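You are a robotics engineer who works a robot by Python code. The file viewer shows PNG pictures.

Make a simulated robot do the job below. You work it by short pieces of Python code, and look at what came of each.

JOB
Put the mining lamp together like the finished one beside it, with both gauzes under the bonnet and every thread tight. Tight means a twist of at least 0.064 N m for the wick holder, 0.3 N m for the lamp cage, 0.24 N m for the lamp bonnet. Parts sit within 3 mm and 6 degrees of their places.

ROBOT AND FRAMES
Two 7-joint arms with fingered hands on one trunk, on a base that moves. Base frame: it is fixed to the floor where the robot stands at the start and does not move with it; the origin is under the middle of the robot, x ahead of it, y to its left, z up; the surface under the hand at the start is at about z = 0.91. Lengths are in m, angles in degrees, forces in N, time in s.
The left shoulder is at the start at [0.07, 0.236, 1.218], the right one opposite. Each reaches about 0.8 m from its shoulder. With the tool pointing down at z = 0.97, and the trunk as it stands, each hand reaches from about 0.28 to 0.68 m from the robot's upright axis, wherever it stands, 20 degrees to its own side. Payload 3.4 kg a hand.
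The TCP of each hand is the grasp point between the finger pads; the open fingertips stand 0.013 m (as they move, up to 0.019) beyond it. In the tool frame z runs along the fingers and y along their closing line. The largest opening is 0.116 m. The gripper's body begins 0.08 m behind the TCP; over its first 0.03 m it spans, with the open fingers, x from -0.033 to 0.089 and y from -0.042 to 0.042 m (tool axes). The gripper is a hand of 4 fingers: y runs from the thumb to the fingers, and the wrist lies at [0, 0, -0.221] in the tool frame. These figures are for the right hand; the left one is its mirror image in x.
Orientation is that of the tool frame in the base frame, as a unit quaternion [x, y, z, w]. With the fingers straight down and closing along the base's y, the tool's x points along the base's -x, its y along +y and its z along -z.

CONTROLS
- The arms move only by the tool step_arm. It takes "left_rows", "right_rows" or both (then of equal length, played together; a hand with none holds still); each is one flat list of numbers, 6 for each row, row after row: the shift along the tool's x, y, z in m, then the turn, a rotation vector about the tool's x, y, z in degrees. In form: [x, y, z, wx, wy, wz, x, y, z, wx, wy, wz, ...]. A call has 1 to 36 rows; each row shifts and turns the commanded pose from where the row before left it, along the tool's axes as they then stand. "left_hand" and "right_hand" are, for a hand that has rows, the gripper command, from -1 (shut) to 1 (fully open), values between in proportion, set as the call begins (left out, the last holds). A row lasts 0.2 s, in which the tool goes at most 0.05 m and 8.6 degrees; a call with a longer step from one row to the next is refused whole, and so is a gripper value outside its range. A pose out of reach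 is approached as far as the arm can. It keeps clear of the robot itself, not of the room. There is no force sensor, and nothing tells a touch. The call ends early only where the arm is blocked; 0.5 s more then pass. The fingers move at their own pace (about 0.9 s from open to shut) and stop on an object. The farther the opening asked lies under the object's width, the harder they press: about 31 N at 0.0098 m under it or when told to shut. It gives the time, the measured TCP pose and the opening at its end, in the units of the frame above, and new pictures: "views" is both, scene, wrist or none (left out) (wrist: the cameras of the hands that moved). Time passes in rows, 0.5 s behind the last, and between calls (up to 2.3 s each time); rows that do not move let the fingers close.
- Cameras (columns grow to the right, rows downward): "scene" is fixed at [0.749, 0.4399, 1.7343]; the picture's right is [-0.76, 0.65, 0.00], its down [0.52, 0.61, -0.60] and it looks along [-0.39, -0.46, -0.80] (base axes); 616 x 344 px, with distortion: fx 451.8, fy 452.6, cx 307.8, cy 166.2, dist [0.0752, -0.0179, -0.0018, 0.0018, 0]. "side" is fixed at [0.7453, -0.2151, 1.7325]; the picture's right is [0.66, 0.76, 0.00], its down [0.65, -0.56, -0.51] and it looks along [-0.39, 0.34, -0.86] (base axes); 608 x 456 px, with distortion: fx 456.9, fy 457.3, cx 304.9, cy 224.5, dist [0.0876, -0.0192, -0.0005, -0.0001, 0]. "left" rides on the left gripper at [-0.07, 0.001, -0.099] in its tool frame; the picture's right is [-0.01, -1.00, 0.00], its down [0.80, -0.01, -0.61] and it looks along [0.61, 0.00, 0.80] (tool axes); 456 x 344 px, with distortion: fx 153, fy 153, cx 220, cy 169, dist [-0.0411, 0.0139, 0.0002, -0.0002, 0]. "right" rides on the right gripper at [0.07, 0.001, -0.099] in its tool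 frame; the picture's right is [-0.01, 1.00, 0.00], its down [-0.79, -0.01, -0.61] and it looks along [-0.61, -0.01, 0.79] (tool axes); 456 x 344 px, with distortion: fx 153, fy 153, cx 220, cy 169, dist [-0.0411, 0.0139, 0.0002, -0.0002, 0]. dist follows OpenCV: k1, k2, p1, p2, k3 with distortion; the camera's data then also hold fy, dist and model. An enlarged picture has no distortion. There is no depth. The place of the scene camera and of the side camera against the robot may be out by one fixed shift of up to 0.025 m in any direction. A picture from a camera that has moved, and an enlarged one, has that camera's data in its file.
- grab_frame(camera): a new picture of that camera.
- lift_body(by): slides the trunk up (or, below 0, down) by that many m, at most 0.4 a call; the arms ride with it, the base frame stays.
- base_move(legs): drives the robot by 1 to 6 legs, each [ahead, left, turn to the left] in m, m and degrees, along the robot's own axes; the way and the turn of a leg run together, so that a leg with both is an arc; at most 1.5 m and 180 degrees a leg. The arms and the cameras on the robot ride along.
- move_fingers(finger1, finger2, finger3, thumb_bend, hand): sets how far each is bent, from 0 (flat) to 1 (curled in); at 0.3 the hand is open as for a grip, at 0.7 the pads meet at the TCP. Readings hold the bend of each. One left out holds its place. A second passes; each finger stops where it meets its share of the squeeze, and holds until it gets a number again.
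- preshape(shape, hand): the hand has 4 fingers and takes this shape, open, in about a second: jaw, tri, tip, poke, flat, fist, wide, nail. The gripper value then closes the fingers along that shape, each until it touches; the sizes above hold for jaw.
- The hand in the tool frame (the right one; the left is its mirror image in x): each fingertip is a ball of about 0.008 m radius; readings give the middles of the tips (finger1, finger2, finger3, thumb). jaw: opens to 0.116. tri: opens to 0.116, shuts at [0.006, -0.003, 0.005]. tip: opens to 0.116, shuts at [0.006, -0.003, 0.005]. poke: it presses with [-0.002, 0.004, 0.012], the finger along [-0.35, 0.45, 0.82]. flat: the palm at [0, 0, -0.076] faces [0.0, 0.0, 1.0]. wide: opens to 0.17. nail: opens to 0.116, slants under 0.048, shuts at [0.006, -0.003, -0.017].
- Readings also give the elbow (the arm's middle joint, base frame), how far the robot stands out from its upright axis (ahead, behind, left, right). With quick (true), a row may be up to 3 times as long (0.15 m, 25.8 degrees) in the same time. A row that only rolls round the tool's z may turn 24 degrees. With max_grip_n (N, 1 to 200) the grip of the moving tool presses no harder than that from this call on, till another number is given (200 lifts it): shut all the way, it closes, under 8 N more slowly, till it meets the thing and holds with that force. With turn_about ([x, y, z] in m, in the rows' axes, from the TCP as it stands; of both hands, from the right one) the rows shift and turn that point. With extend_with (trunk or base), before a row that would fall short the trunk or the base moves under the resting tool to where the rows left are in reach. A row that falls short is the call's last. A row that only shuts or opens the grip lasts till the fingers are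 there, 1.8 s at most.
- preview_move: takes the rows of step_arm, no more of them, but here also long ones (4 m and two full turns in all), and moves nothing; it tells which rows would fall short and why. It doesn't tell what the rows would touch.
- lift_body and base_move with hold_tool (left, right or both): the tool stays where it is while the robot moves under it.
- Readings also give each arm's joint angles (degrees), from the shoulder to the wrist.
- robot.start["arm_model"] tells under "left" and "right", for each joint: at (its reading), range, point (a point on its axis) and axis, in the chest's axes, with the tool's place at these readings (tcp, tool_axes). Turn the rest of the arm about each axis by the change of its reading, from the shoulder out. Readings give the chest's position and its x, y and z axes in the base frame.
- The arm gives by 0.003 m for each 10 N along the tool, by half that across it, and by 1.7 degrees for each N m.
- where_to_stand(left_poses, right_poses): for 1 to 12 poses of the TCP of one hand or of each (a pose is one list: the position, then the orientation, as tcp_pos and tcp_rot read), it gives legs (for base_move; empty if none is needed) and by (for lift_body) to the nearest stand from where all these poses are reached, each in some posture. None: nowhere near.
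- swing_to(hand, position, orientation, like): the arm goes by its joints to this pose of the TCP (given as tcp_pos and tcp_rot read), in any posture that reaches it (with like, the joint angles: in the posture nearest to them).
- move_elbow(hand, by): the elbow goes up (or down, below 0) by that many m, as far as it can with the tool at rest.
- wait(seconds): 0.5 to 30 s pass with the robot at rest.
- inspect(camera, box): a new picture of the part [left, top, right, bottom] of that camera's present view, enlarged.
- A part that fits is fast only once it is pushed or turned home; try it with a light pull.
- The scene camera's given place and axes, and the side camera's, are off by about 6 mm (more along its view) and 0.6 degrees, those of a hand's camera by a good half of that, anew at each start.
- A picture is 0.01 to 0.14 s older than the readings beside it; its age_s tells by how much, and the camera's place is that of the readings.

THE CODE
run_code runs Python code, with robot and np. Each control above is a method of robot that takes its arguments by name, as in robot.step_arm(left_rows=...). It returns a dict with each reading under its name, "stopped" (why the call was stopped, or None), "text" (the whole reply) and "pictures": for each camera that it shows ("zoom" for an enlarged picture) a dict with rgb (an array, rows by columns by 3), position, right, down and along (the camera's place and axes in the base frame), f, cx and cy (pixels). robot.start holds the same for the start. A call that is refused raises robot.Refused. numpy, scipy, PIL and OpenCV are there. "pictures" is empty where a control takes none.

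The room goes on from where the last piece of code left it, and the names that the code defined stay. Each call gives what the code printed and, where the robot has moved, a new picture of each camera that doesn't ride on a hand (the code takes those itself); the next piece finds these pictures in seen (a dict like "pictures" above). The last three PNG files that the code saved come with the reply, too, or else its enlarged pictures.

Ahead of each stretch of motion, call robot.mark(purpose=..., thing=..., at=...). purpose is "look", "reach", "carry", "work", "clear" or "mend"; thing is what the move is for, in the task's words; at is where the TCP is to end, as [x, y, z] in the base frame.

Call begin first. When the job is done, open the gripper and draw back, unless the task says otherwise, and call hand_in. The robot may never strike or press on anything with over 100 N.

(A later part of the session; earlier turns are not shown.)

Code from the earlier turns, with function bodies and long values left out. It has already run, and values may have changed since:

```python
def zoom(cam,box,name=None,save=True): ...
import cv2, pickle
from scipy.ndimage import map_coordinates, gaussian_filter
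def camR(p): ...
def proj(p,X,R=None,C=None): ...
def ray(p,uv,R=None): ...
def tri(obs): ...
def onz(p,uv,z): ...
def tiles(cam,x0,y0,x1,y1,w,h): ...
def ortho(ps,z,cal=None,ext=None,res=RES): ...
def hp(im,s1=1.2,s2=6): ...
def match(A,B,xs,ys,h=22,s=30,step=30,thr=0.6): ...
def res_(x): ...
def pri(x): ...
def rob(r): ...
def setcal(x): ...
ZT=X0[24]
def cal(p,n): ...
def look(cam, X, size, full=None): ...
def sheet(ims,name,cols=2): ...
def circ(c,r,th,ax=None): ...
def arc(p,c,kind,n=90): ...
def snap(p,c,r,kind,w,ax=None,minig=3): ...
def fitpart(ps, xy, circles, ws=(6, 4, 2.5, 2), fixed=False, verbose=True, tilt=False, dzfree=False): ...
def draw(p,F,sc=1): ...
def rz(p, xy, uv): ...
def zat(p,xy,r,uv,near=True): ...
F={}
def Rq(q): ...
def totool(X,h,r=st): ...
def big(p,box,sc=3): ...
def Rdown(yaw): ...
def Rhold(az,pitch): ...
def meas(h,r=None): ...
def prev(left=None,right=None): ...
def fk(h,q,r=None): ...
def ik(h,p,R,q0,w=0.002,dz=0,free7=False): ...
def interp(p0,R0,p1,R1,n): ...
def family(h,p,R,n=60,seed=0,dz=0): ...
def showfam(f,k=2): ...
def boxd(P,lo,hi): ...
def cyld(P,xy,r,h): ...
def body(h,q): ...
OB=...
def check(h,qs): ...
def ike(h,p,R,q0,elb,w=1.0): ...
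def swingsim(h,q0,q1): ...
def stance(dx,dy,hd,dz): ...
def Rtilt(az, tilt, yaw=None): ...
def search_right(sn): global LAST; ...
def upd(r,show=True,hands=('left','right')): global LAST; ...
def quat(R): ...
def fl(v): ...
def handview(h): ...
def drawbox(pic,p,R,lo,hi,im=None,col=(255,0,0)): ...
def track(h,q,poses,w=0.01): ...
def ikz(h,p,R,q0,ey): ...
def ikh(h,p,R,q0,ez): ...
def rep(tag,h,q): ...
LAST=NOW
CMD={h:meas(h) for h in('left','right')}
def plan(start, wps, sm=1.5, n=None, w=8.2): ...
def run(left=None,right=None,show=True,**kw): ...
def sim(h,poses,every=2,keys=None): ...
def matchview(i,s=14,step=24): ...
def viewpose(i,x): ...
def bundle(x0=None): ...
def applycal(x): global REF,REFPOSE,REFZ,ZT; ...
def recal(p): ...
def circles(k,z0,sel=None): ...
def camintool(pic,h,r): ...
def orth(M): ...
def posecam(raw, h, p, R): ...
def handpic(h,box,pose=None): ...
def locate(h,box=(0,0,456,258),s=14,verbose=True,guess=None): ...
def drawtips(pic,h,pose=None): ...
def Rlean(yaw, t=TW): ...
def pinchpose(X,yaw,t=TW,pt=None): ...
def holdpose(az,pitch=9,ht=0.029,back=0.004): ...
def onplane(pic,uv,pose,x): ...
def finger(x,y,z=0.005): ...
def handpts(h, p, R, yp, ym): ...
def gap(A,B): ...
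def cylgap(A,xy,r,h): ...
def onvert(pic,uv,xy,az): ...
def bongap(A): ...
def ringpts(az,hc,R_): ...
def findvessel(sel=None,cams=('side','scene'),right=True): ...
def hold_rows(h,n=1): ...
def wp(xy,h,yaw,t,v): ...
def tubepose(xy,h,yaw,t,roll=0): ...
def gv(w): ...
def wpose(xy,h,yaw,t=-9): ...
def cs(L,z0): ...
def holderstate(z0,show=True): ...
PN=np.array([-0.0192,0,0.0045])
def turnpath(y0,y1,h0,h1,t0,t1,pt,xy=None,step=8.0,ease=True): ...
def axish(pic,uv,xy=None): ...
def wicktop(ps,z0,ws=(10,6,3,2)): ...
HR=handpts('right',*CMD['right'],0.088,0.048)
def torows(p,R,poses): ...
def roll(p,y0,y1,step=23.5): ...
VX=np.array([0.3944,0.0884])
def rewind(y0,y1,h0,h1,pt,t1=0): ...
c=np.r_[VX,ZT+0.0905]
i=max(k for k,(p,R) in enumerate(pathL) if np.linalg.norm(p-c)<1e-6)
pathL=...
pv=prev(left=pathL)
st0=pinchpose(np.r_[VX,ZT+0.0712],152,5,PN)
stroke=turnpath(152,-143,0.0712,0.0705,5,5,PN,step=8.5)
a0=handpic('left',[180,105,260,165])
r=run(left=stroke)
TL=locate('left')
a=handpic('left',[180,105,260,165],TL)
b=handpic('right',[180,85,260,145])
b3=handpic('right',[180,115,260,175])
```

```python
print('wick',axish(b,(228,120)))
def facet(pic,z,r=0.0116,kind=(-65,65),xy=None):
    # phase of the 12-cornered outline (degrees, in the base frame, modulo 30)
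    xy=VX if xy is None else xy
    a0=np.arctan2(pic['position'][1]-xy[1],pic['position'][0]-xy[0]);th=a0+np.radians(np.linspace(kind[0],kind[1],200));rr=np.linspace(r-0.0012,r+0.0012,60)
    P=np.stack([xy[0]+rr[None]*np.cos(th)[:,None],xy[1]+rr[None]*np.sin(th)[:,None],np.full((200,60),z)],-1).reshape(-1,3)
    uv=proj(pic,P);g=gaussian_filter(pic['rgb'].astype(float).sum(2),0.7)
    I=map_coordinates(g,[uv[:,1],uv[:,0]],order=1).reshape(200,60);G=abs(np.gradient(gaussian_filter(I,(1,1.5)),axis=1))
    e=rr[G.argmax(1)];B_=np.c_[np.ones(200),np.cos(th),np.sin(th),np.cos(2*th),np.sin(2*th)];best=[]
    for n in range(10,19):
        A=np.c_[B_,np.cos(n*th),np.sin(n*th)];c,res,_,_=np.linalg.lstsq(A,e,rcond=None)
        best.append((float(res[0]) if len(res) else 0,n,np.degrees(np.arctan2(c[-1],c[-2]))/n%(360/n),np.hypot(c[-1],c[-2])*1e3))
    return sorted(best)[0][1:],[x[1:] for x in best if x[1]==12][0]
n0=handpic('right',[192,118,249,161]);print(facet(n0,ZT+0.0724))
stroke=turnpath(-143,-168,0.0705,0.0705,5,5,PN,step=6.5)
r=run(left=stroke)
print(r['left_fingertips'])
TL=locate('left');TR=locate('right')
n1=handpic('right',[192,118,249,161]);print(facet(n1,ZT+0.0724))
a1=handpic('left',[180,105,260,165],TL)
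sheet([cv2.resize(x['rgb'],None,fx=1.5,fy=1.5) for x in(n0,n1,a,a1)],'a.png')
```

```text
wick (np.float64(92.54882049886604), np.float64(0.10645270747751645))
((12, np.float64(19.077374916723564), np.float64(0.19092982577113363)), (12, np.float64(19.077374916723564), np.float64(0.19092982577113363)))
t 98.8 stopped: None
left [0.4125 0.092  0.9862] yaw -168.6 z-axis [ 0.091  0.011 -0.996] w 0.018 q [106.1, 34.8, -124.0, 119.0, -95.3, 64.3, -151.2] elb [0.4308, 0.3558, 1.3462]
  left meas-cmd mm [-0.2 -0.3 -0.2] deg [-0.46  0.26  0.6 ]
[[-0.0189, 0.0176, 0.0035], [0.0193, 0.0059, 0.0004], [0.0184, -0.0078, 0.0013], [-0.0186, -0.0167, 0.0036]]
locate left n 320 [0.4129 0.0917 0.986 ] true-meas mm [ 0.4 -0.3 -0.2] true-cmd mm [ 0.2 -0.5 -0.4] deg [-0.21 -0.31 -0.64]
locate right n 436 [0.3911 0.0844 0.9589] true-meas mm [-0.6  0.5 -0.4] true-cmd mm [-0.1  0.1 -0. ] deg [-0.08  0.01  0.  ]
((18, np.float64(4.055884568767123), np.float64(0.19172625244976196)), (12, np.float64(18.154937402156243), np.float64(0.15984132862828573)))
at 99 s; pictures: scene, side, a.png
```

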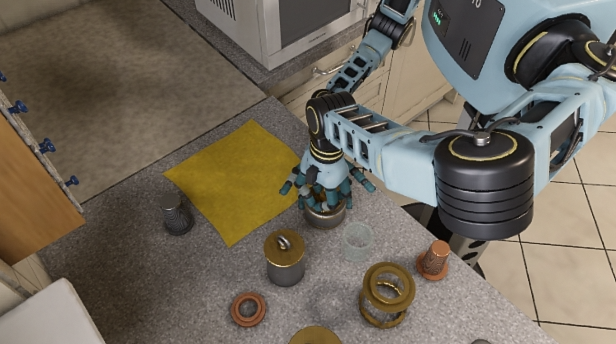

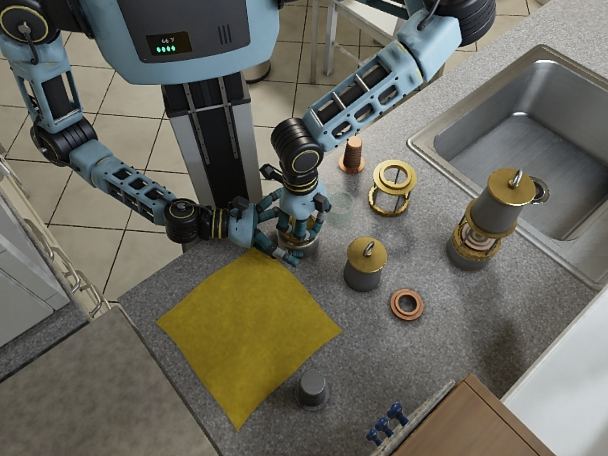

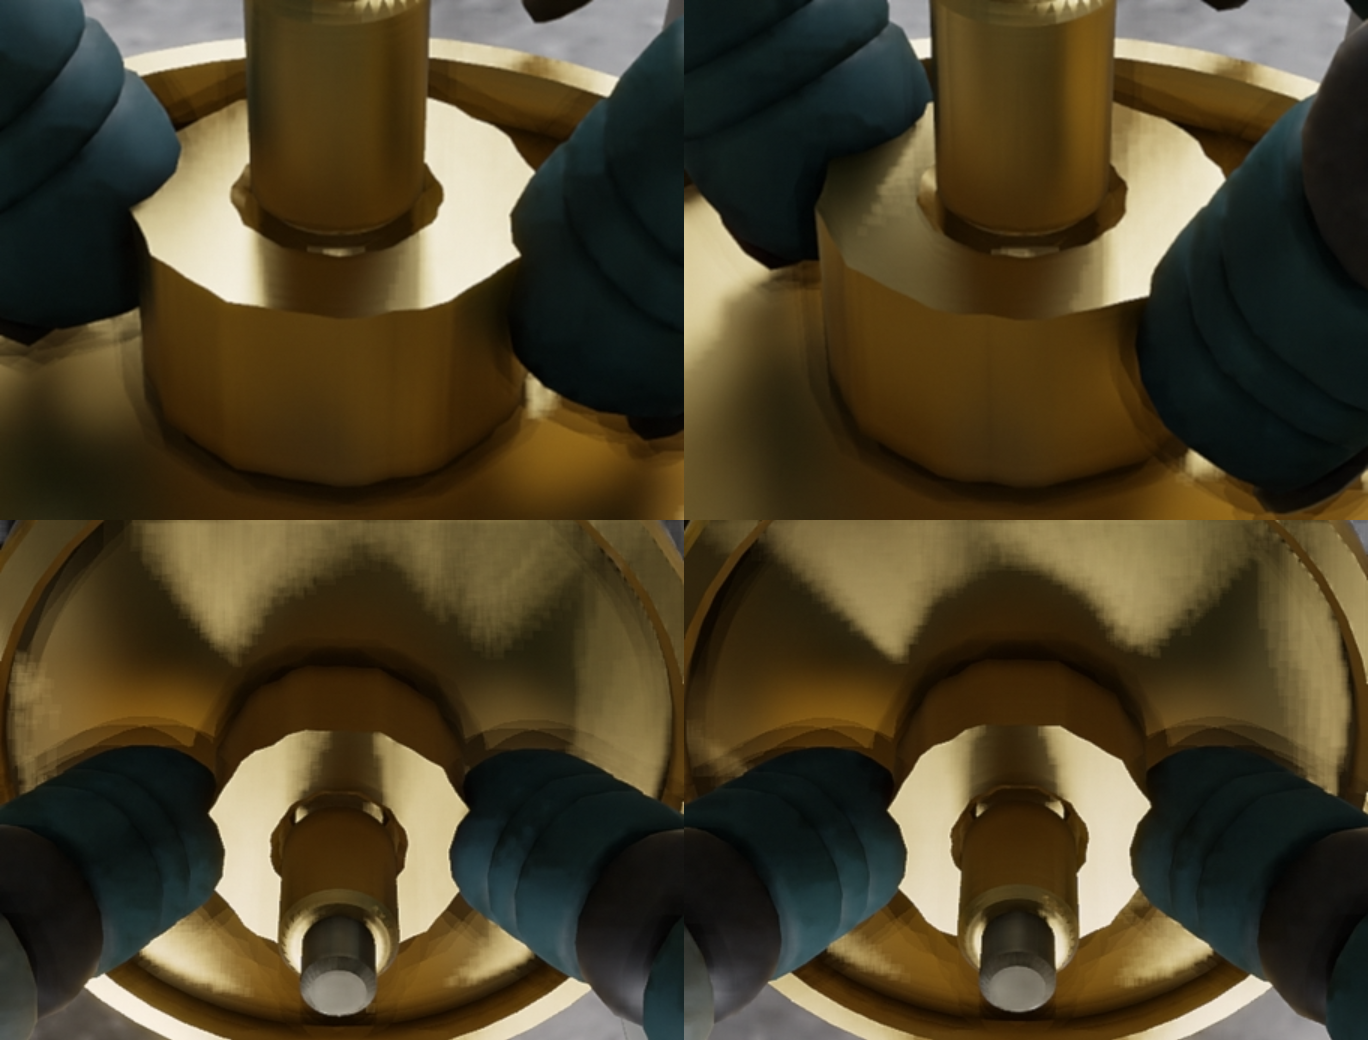

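```python
stroke=turnpath(-168,-181,0.0705,0.0705,5,5,PN,step=6.5)
r=run(left=stroke)
print(r['left_fingertips'])
TL=locate('left');TR=locate('right')
n2=handpic('right',[192,118,249,161])
a2=handpic('left',[180,105,260,165],TL)
sheet([cv2.resize(x['rgb'],None,fx=1.5,fy=1.5) for x in(n1,n2,a1,a2)],'a.png')
```

```text
t 100.0 stopped: None
left [0.4133 0.088  0.9859] yaw 178.9 z-axis [ 0.088 -0.005 -0.996] w 0.0183 q [105.9, 34.9, -123.8, 118.8, -95.5, 63.5, -163.8] elb [0.4334, 0.3536, 1.3467]
  left meas-cmd mm [ 0.2 -0.1 -0.5] deg [-0.19  0.05  0.14]
[[-0.0194, 0.0185, 0.0047], [0.0187, 0.0085, 0.0011], [0.0188, -0.0111, 0.0015], [-0.0186, -0.0175, 0.0044]]
locate left n 411 [0.4129 0.0877 0.9859] true-meas mm [-0.4 -0.3  0. ] true-cmd mm [-0.2 -0.4 -0.4] deg [-0.13 -0.04 -0.25]
locate right n 445 [0.3911 0.0844 0.9589] true-meas mm [-0.6  0.6 -0.4] true-cmd mm [-0.   0.1  0. ] deg [-0.07  0.02  0.01]
at 100 s; pictures: scene, side, a.png
```

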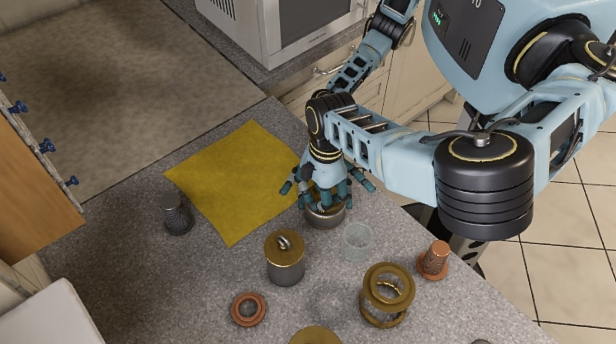

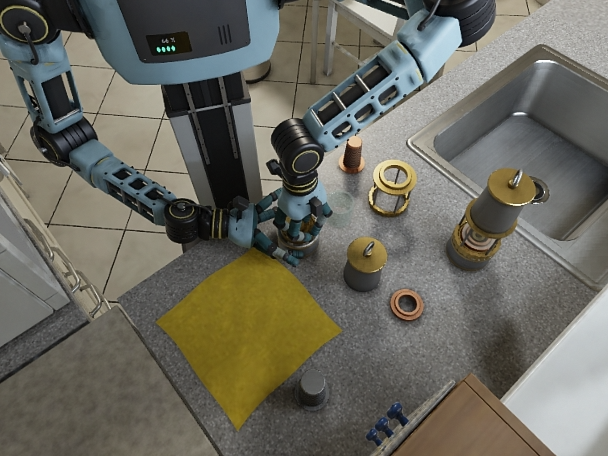

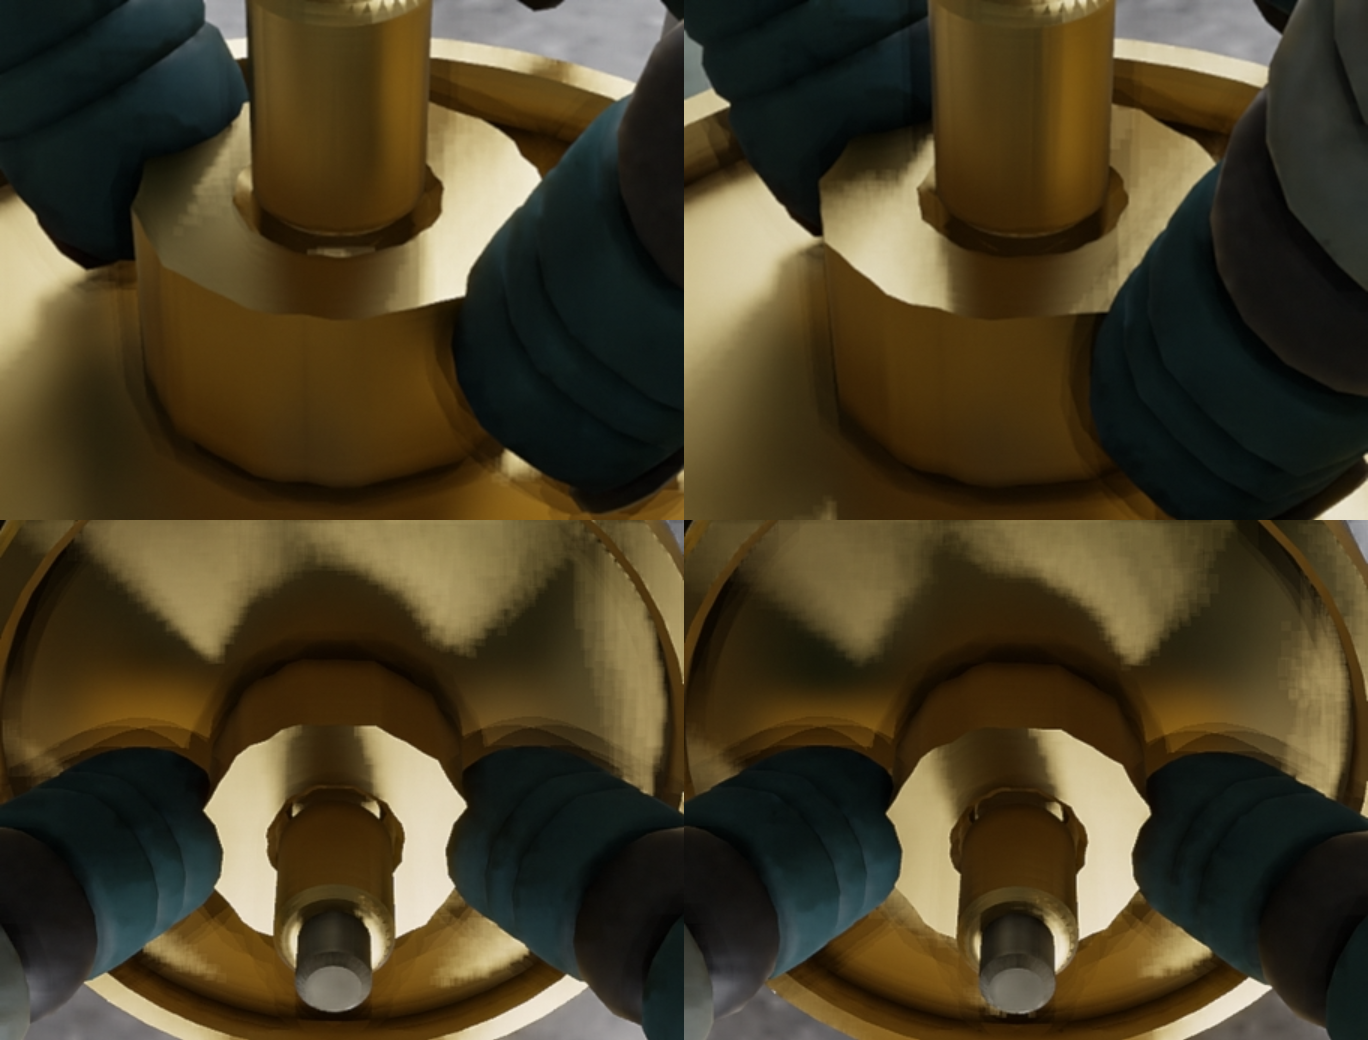

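```python
def edgeheights(pic,r,kind,z0,z1,xy=None,n=120):
    xy=VX if xy is None else xy
    th=arc(pic,np.r_[xy,0],kind,120);zs=np.linspace(z0,z1,n);g=gaussian_filter(pic['rgb'].astype(float),(0.6,0.6,0));I=[]
    for z in zs:
        uv=proj(pic,circ(np.r_[xy,ZT+z],r,th));I.append(np.stack([map_coordinates(g[...,k],[uv[:,1],uv[:,0]],order=1,mode='nearest') for k in range(3)],-1))
    I=np.array(I);G=np.median(np.linalg.norm(np.gradient(I,axis=0),axis=2),axis=1)
    pk=[i for i in range(1,n-1) if G[i]>G[i-1] and G[i]>=G[i+1] and G[i]>0.2*G.max()]
    return [(round(zs[i]*1e3,2),round(G[i],1)) for i in pk]
wv=handpic('right',[160,110,280,200])
for k in((100,125),(-125,-100)): print('wall',k,edgeheights(wv,0.03225,k,0.057,0.067))
print('near rim',edgeheights(wv,0.03225,(-40,40),0.060,0.067))
print('nut',edgeheights(n2,0.0117,(-45,10),0.057,0.076))
fb=fitpart([wv],VX,circles('vessel',ZT,(2,)),fixed=True,ws=(6,3,2),dzfree=True)
sheet([draw(wv,fb,2)],'a.png',1)
```

```text
wall (100, 125) [(np.float64(60.78), np.float64(1.4)), (np.float64(61.12), np.float64(1.3)), (np.float64(62.13), np.float64(3.9))]
wall (-125, -100) [(np.float64(57.76), np.float64(7.1)), (np.float64(58.26), np.float64(6.0)), (np.float64(58.43), np.float64(5.7)), (np.float64(58.85), np.float64(6.4)), (np.float64(63.72), np.float64(16.5)), (np.float64(66.33), np.float64(9.5))]
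near rim [(np.float64(63.47), np.float64(4.3)), (np.float64(63.59), np.float64(5.5)), (np.float64(63.76), np.float64(4.2))]
nut [(np.float64(58.28), np.float64(3.6)), (np.float64(59.24), np.float64(4.3)), (np.float64(60.51), np.float64(7.8)), (np.float64(72.33), np.float64(15.9))]
xy [0.3941 0.0879] tilt [ 0. -0.] dz 0.0011 med px 0.25 n 65 inl 0.97
at 100 s; pictures: a.png
```

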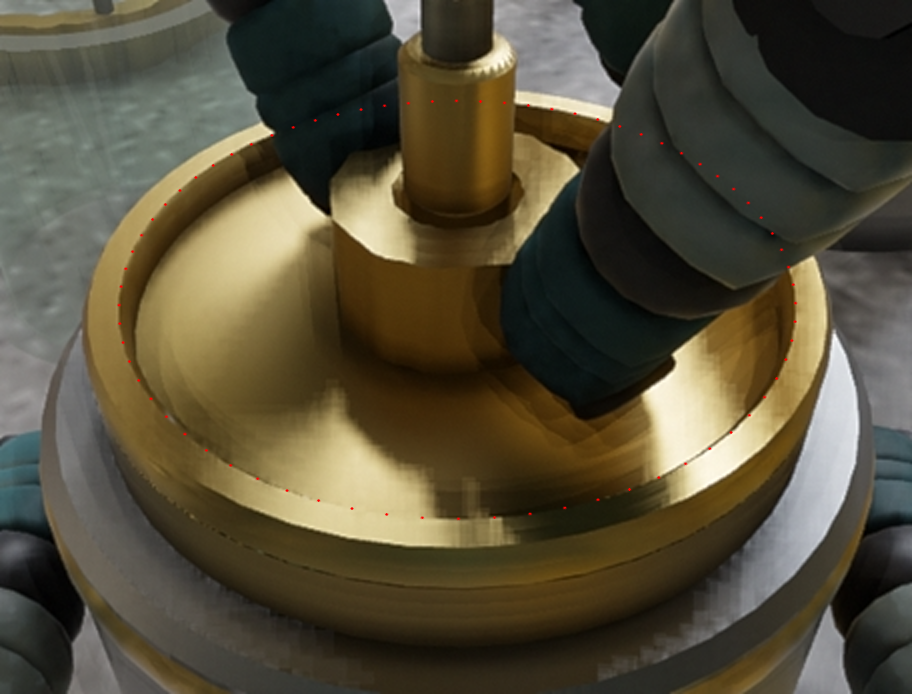

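```python
def rewind_nut(y0,y1):
    c=np.r_[VX,ZT+0.084]
    out=[CMD['left']]+plan(CMD['left'],[pinchpose(np.r_[VX,ZT+0.078],y0,4,PN)+(0.008,),(c,Rdown(y0),0.012)],sm=0.6)+roll(c,y0,y1)
    return out+plan((c,Rdown(y1)),[pinchpose(np.r_[VX,ZT+0.078],y1,5,PN)+(0.012,),pinchpose(np.r_[VX,ZT+0.0703],y1,5,PN)+(0.006,)],sm=0.8)
pathL=rewind_nut(-181,45)
print(len(pathL),min(gap(handpts('left',p,R,0.0235,0.0235),HR) for p,R in pathL))
pv=prev(left=pathL);print(pv['text'])
if 'every row is in reach' in pv['text']:
    robot.mark(purpose='work',thing='wick holder',at=fl(pathL[-1][0]))
    r=run(left=pathL,left_hand=gv(0.031))
    TL=locate('left')
    print('nut in tool',TL[1].T@(np.r_[VX,ZT+0.0703]-TL[0]),'pinch h',(TL[0]+TL[1]@PN)[2]-ZT)
    CMD['left']=(CMD['left'][0]+0.6*(TL[0]-CMD['left'][0]),CMD['left'][1])
    run(left=[pinchpose(np.r_[VX,ZT+0.0703],45,5,PN)],left_hand=gv(0.013),max_grip_n=25,show=False)
    print(LAST['left_fingertips'])
    a0=handpic('left',[180,105,260,165])
    r=run(left=turnpath(45,-60,0.0703,0.0701,5,5,PN,step=8.4))
    print(r['left_fingertips'])
    TL=locate('left');TR=locate('right');print('pinch h',(TL[0]+TL[1]@PN)[2]-ZT)
    a1=handpic('left',[180,105,260,165]);n1=handpic('right',[192,118,249,161]);b=handpic('right',[180,85,260,145])
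    sheet([cv2.resize(x['rgb'],None,fx=1.5,fy=1.5) for x in(a0,a1,n1,b)],'a.png')
```

```text
20 0.0017166252793762663
every row is in reach
left fingertips at the last pose, as now bent (base frame): [[0.382, 0.1, 0.98], [0.362, 0.068, 0.986], [0.376, 0.053, 0.986], [0.406, 0.075, 0.981]]
t 105.1 stopped: None
left [0.3809 0.0733 0.9862] yaw 44.9 z-axis [-0.061 -0.066 -0.996] w 0.0317 q [103.6, 36.0, -121.4, 118.7, -88.6, 59.8, 58.3] elb [0.4335, 0.3584, 1.3393]
  left meas-cmd mm [-0.3 -1.9  0. ] deg [0.21 0.18 0.15]
locate left n 136 [0.381  0.0754 0.987 ] true-meas mm [0.1 2.1 0.8] true-cmd mm [-0.2  0.2  0.9] deg [-0.32 -0.05 -0.16]
nut in tool [-0.0193 -0.0002  0.0053] pinch h 0.07110264310154568
[[-0.0189, 0.0172, 0.0033], [0.0191, 0.006, -0.0001], [0.0187, -0.004, 0.0002], [-0.0183, -0.0162, 0.0042]]
t 109.6 stopped: None
left [0.3832 0.1044 0.9858] yaw -60.3 z-axis [-0.039  0.076 -0.996] w 0.0177 q [104.8, 35.4, -122.2, 118.8, -86.8, 67.4, -46.9] elb [0.4333, 0.3595, 1.3392]
  left meas-cmd mm [-1.8 -0.2 -0.2] deg [-0.23 -0.11  0.3 ]
[[-0.0189, 0.0172, 0.0033], [0.019, 0.0067, 0.0009], [0.0187, -0.004, 0.0002], [-0.0188, -0.0169, 0.004]]
locate left n 170 [0.3854 0.1052 0.9854] true-meas mm [ 2.2  0.8 -0.4] true-cmd mm [ 0.4  0.6 -0.6] deg [-0.04 -0.05  0.03]
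locate right n 427 [0.3914 0.0843 0.9588] true-meas mm [-0.4  0.6 -0.5] true-cmd mm [ 0.2  0.1 -0. ] deg [-0.17 -0.02 -0.11]
pinch h 0.06955842189186778
at 110 s; pictures: scene, side, a.png
```

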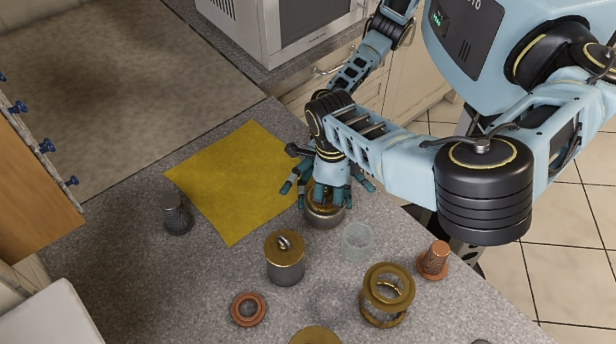

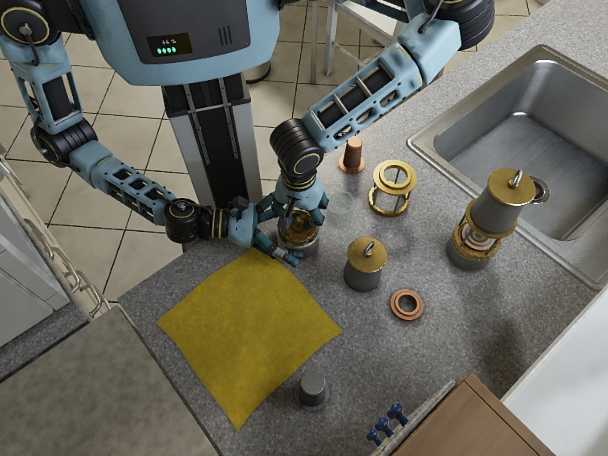

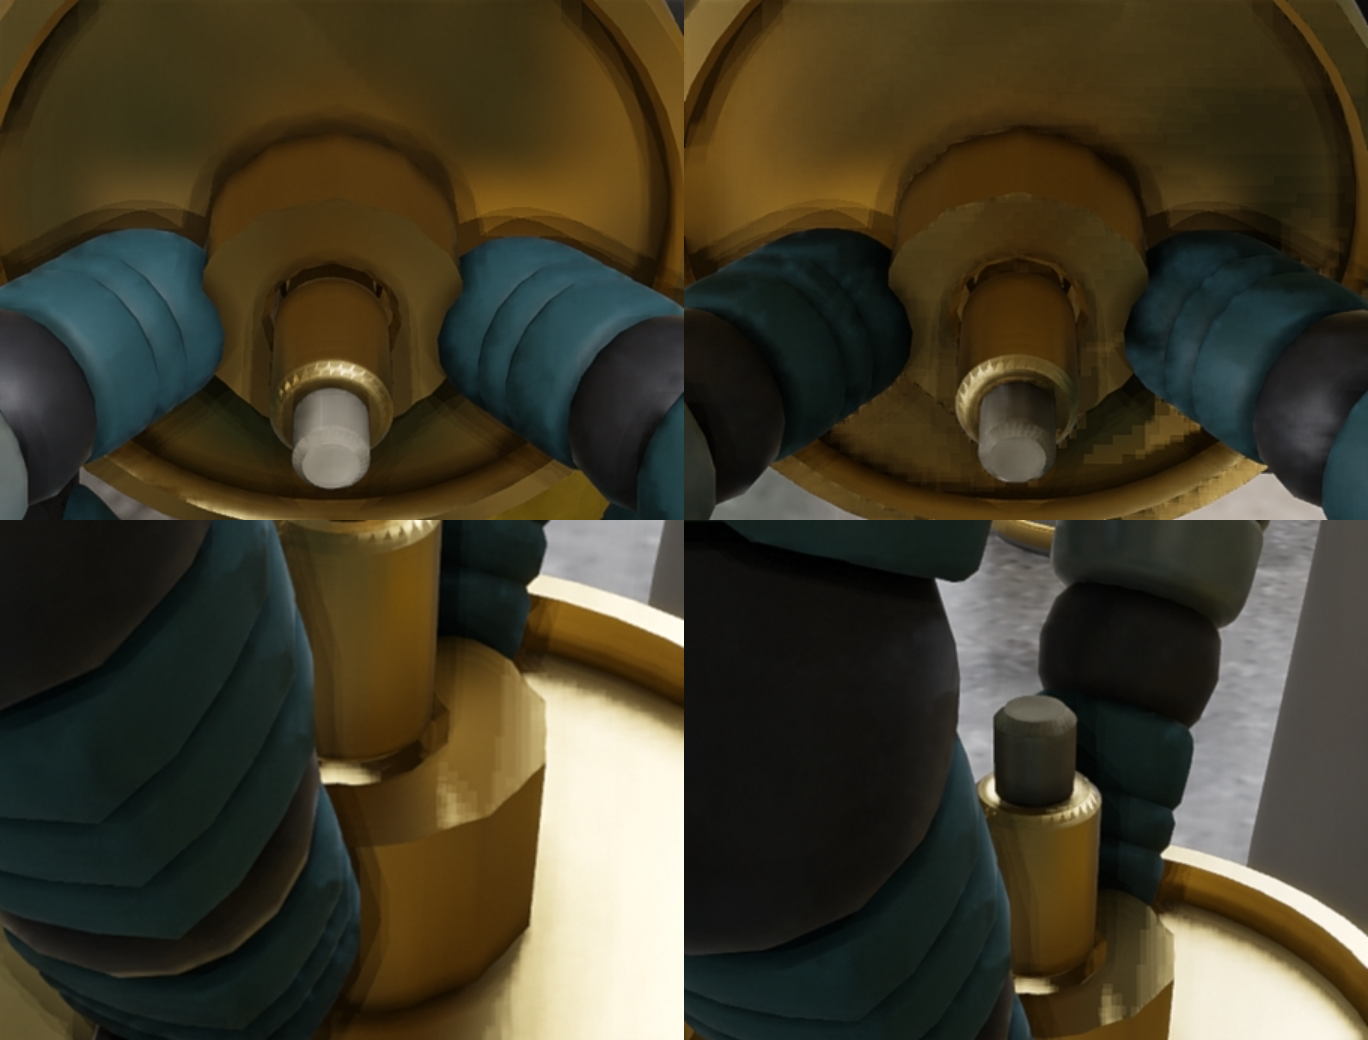

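```python
print('wick',axish(b,((1035-684)/1.5,(710-520)/1.5)))
r=run(left=turnpath(-60,-165,0.0701,0.0699,5,5,PN,step=8.4))
print(r['left_fingertips'])
TL=locate('left');TR=locate('right');print('pinch h',(TL[0]+TL[1]@PN)[2]-ZT)
a2=handpic('left',[180,105,260,165]);n2=handpic('right',[192,118,249,161]);b=handpic('right',[180,85,260,145])
print('nut',edgeheights(n2,0.0117,(-45,10),0.057,0.076))
sheet([cv2.resize(x['rgb'],None,fx=1.5,fy=1.5) for x in(a1,a2,n2,b)],'a.png')
```

```text
wick (np.float64(91.83630870415782), np.float64(0.7456326521966755))
t 113.0 stopped: None
left [0.414  0.092  0.9854] yaw -165.5 z-axis [ 0.084  0.017 -0.996] w 0.0166 q [105.1, 34.9, -123.2, 118.4, -95.2, 65.2, -148.6] elb [0.4309, 0.3552, 1.3445]
  left meas-cmd mm [ 1.5 -1.2 -0.4] deg [-0.32 -0.07  0.49]
[[-0.0192, 0.0156, 0.0039], [0.019, 0.0067, 0.0009], [0.0195, -0.0053, 0.001], [-0.0175, -0.0163, 0.0041]]
locate left n 291 [0.414  0.0919 0.9858] true-meas mm [ 0.  -0.1  0.4] true-cmd mm [ 1.5 -1.3  0. ] deg [-0.08  0.02 -0.42]
locate right n 412 [0.3909 0.0838 0.9587] true-meas mm [-0.5  0.5 -0.5] true-cmd mm [-0.2 -0.4 -0.2] deg [-0.12  0.12 -0.16]
pinch h 0.06993921049841778
nut [(np.float64(58.44), np.float64(4.9)), (np.float64(59.87), np.float64(4.4)), (np.float64(60.35), np.float64(5.1)), (np.float64(71.37), np.float64(8.9)), (np.float64(75.68), np.float64(4.5))]
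at 113 s; pictures: scene, side, a.png
```

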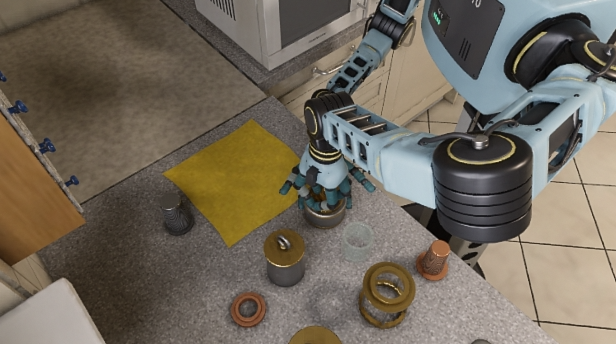

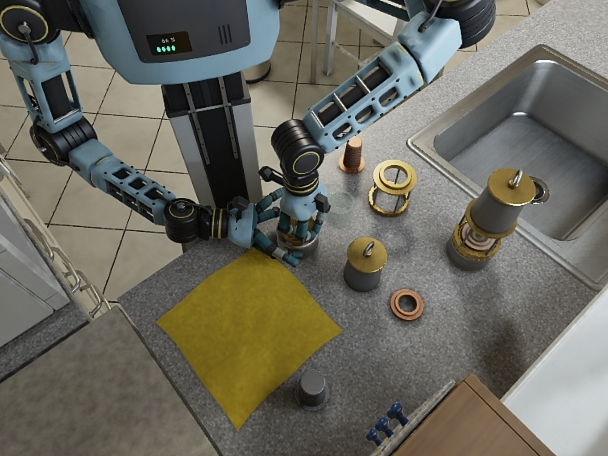

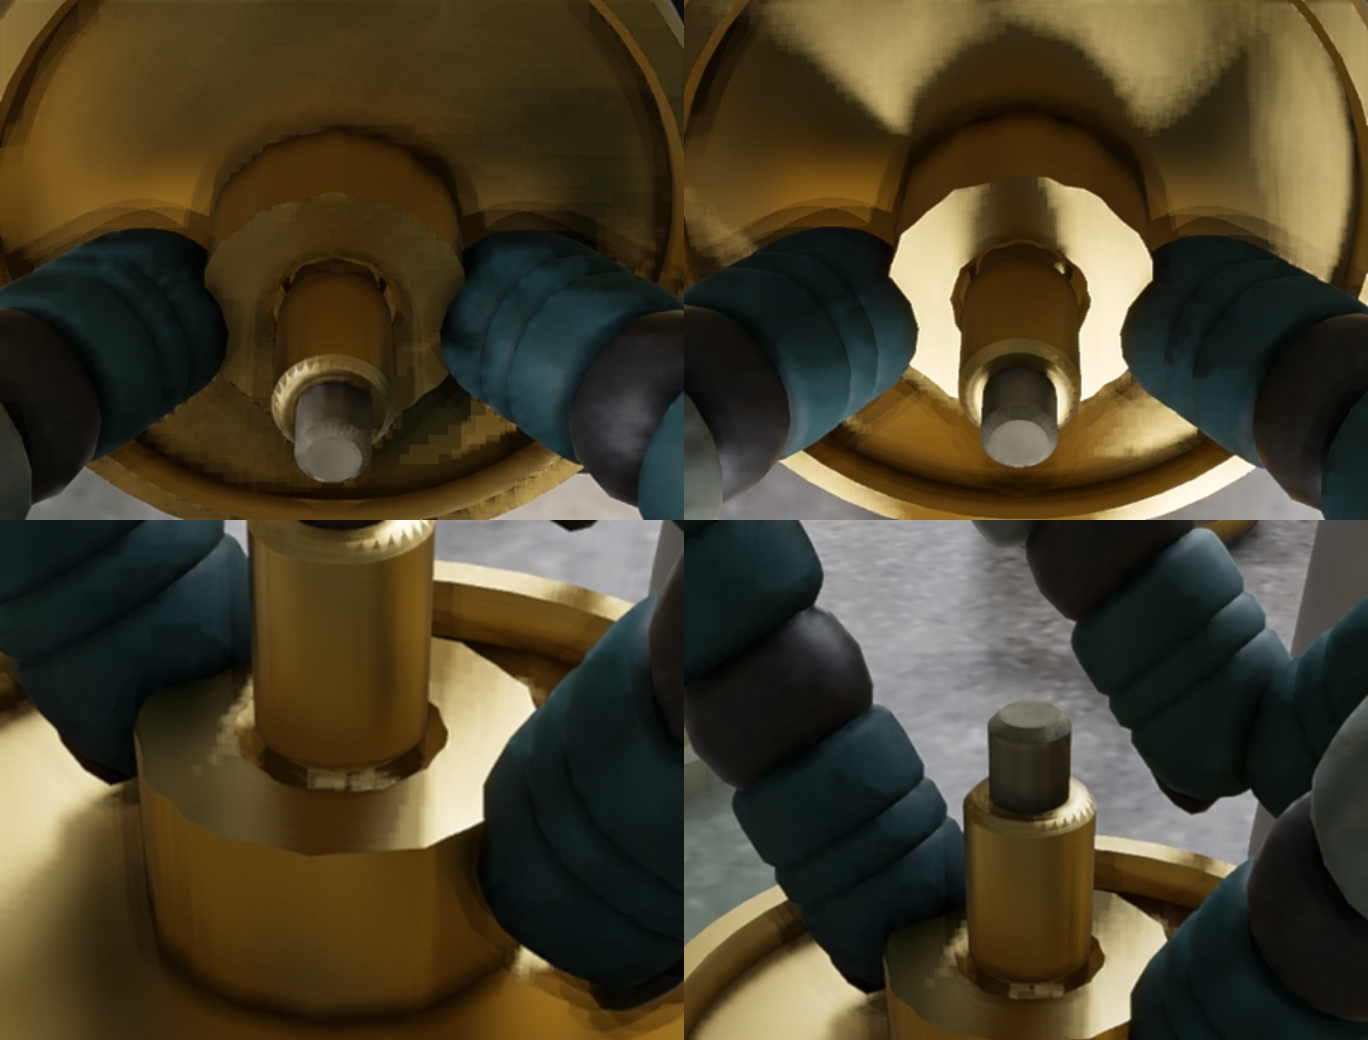

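```python
r=run(left=turnpath(-165,-182,0.0699,0.0699,5,5,PN,step=8.5))
print(r['left_fingertips'])
TL=locate('left');TR=locate('right');print('pinch h',(TL[0]+TL[1]@PN)[2]-ZT)
a3=handpic('left',[180,105,260,165]);n3=handpic('right',[192,118,249,161])
print('nut',edgeheights(n3,0.0117,(-45,0),0.057,0.076))
sheet([cv2.resize(x['rgb'],None,fx=1.5,fy=1.5) for x in(a2,a3,n2,n3)],'a.png')
```

```text
t 114.3 stopped: None
left [0.4173 0.0853 0.9859] yaw 177.5 z-axis [ 0.088 -0.012 -0.996] w 0.0168 q [105.0, 35.2, -123.1, 118.4, -96.1, 63.8, -165.4] elb [0.4303, 0.3576, 1.3445]
  left meas-cmd mm [ 4.2 -2.4  0.1] deg [-0.51  0.05  0.5 ]
[[-0.0192, 0.0156, 0.0039], [0.019, 0.0067, 0.0009], [0.019, -0.0036, 0.0017], [-0.0189, -0.0148, 0.0035]]
locate left n 390 [0.4157 0.0861 0.9854] true-meas mm [-1.6  0.8 -0.5] true-cmd mm [ 2.6 -1.6 -0.4] deg [-0.26 -0.08 -0.34]
locate right n 430 [0.3901 0.0842 0.9586] true-meas mm [-0.3 -0.2  0.5] true-cmd mm [-1.  -0.  -0.3] deg [-0.06  0.23 -0.08]
pinch h 0.06943886182372772
nut [(np.float64(58.12), np.float64(5.3)), (np.float64(70.41), np.float64(6.7)), (np.float64(74.72), np.float64(12.3)), (np.float64(75.36), np.float64(19.3))]
at 114 s; pictures: scene, side, a.png
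```

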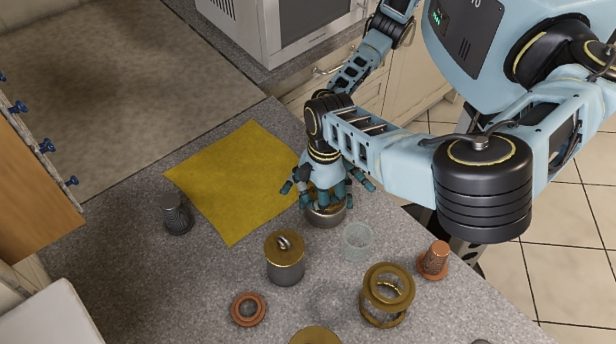

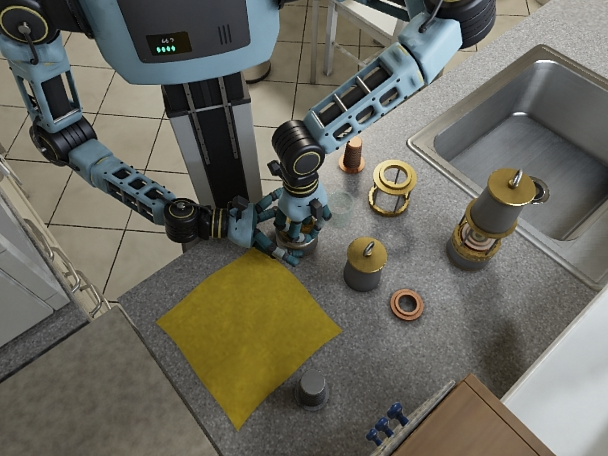

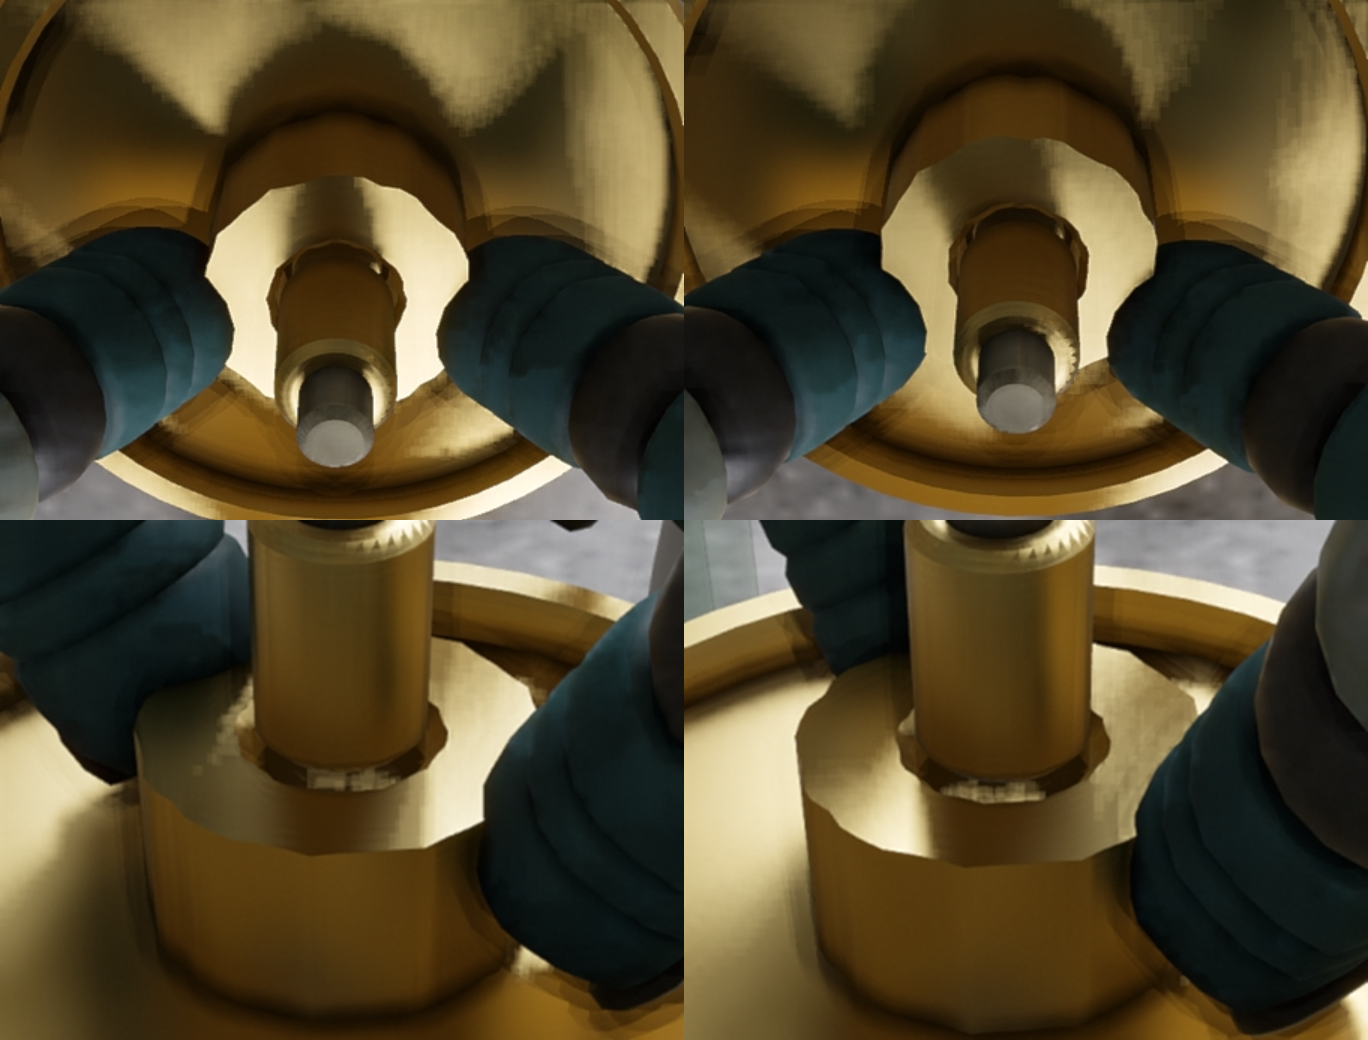

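```python
RX=F['ring']['xy'];OB['vessel']=lambda P:cyld(P,VX,0.042,0.068)
p,R=CMD['left']
robot.mark(purpose='clear',thing='wick holder',at=fl(p+[0,0,0.04]))
r=run(left=[CMD['left']]+plan(CMD['left'],[(p+[0,0,0.04],Rlean(-176,3),0.02)],sm=1),left_hand=gv(0.034),show=False)
TR=locate('right');CMD['right']=(CMD['right'][0],CMD['right'][1])
n4=handpic('right',[170,90,270,165],TR)
pr_=np.r_[RX,ZT+0.035]
pathL=plan(CMD['left'],[([0.44,0.08,1.08],Rdown(-150),0.04),([0.52,0.07,1.10],Rdown(-90),0.04),([0.62,0.13,1.07],Rdown(-25),0.04),(np.r_[RX+[0.002,0],0.99],Rdown(8),0.03),(pr_,Rdown(10),0.02)],sm=2)
mins=[]
for p,R in pathL:
    A=handpts('left',p,R,0.04,0.04);mins.append([gap(A,HR),*bongap(A)])
print(np.min(mins,0),len(pathL));sim('left',pathL,6)
pv=prev(left=pathL);print(pv['text'])
if 'every row is in reach' in pv['text']:
    robot.mark(purpose='reach',thing='copper ring of the mining lamp',at=fl(pr_))
    r=run(left=pathL,left_hand=gv(0.066),max_grip_n=200)
    print(r['left_fingertips'])
    TL=locate('left')
    a=handpic('left',[140,75,300,195],TL)
    f=fitpart([a],RX,circles('ring',ZT),fixed=True,ws=(8,4,2));f2=fitpart([a],RX,circles('ring',ZT),fixed=True,ws=(8,4,2),dzfree=True);print(RX)
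    ps,fv=findvessel(sel=(1,2,3))
    sheet([draw(a,f,1.3),cv2.resize(n4['rgb'],None,fx=1.3,fy=1.3),draw(ps[0],fv)],'a.png')
```

```text
locate right n 569 [0.3905 0.0842 0.9587] true-meas mm [-0.3 -0.1  0.4] true-cmd mm [-0.6 -0.1 -0.2] deg [-0.02  0.12  0.01]
[0.0267 0.0357 0.0416] 27
0 [ 109.   37. -120.  118.  -87.   68. -163.] elb [0.427 0.368 1.364] {'bonnet': 0.063, 'vessel': 0.04}
6 [ 114.   37. -117.  104.  -74.   74. -132.] elb [0.422 0.368 1.384] {'bonnet': 0.043}
12 [ 114.   34. -120.   89.  -69.   75.  -96.] elb [0.422 0.354 1.386] {'bonnet': 0.034}
18 [ 111.   34. -126.   74.  -66.   73.  -64.] elb [0.427 0.355 1.371] {'bonnet': 0.017}
24 [  98.   31. -131.   63.  -64.   62.  -33.] elb [0.436 0.338 1.318] {'counter': 0.039, 'fin': 0.047, 'bonnet': 0.015}
26 [  96.   30. -131.   61.  -64.   60.  -33.] elb [0.437 0.333 1.307] {'counter': 0.019, 'fin': 0.043, 'bonnet': 0.005}
every row is in reach
left fingertips at the last pose, as now bent (base frame): [[0.654, 0.179, 0.939], [0.617, 0.172, 0.94], [0.625, 0.124, 0.941], [0.663, 0.129, 0.94]]
t 122.0 stopped: None
left [0.6391 0.1517 0.9456] yaw 9.6 z-axis [ 0.003 -0.008 -1.   ] w 0.0657 q [93.7, 33.2, -124.3, 63.7, -71.2, 62.6, -30.7] elb [0.436, 0.3454, 1.2959]
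  left meas-cmd mm [ 0.2 -1.8  0.9] deg [ 0.47 -0.07  0.36]
[[-0.0187, 0.0411, 0.0048], [0.0193, 0.0407, 0.004], [0.0186, -0.0414, 0.0054], [-0.0183, -0.0414, 0.0048]]
locate left n 410 [0.6392 0.1531 0.9464] true-meas mm [0.1 1.4 0.8] true-cmd mm [ 0.3 -0.4  1.7] deg [-0.46 -0.05 -0.57]
xy [0.639  0.1535] tilt [0. 0.] dz 0.0007 med px 0.14 n 298 inl 0.98
xy [0.639  0.1535] tilt [0. 0.] dz 0.0007 med px 0.24 n 296 inl 0.97
[0.6389 0.1535]
xy [0.3919 0.0878] tilt [0. 0.] dz 0.0000 med px 0.51 n 272 inl 0.93
at 122 s; pictures: scene, side, a.png
```

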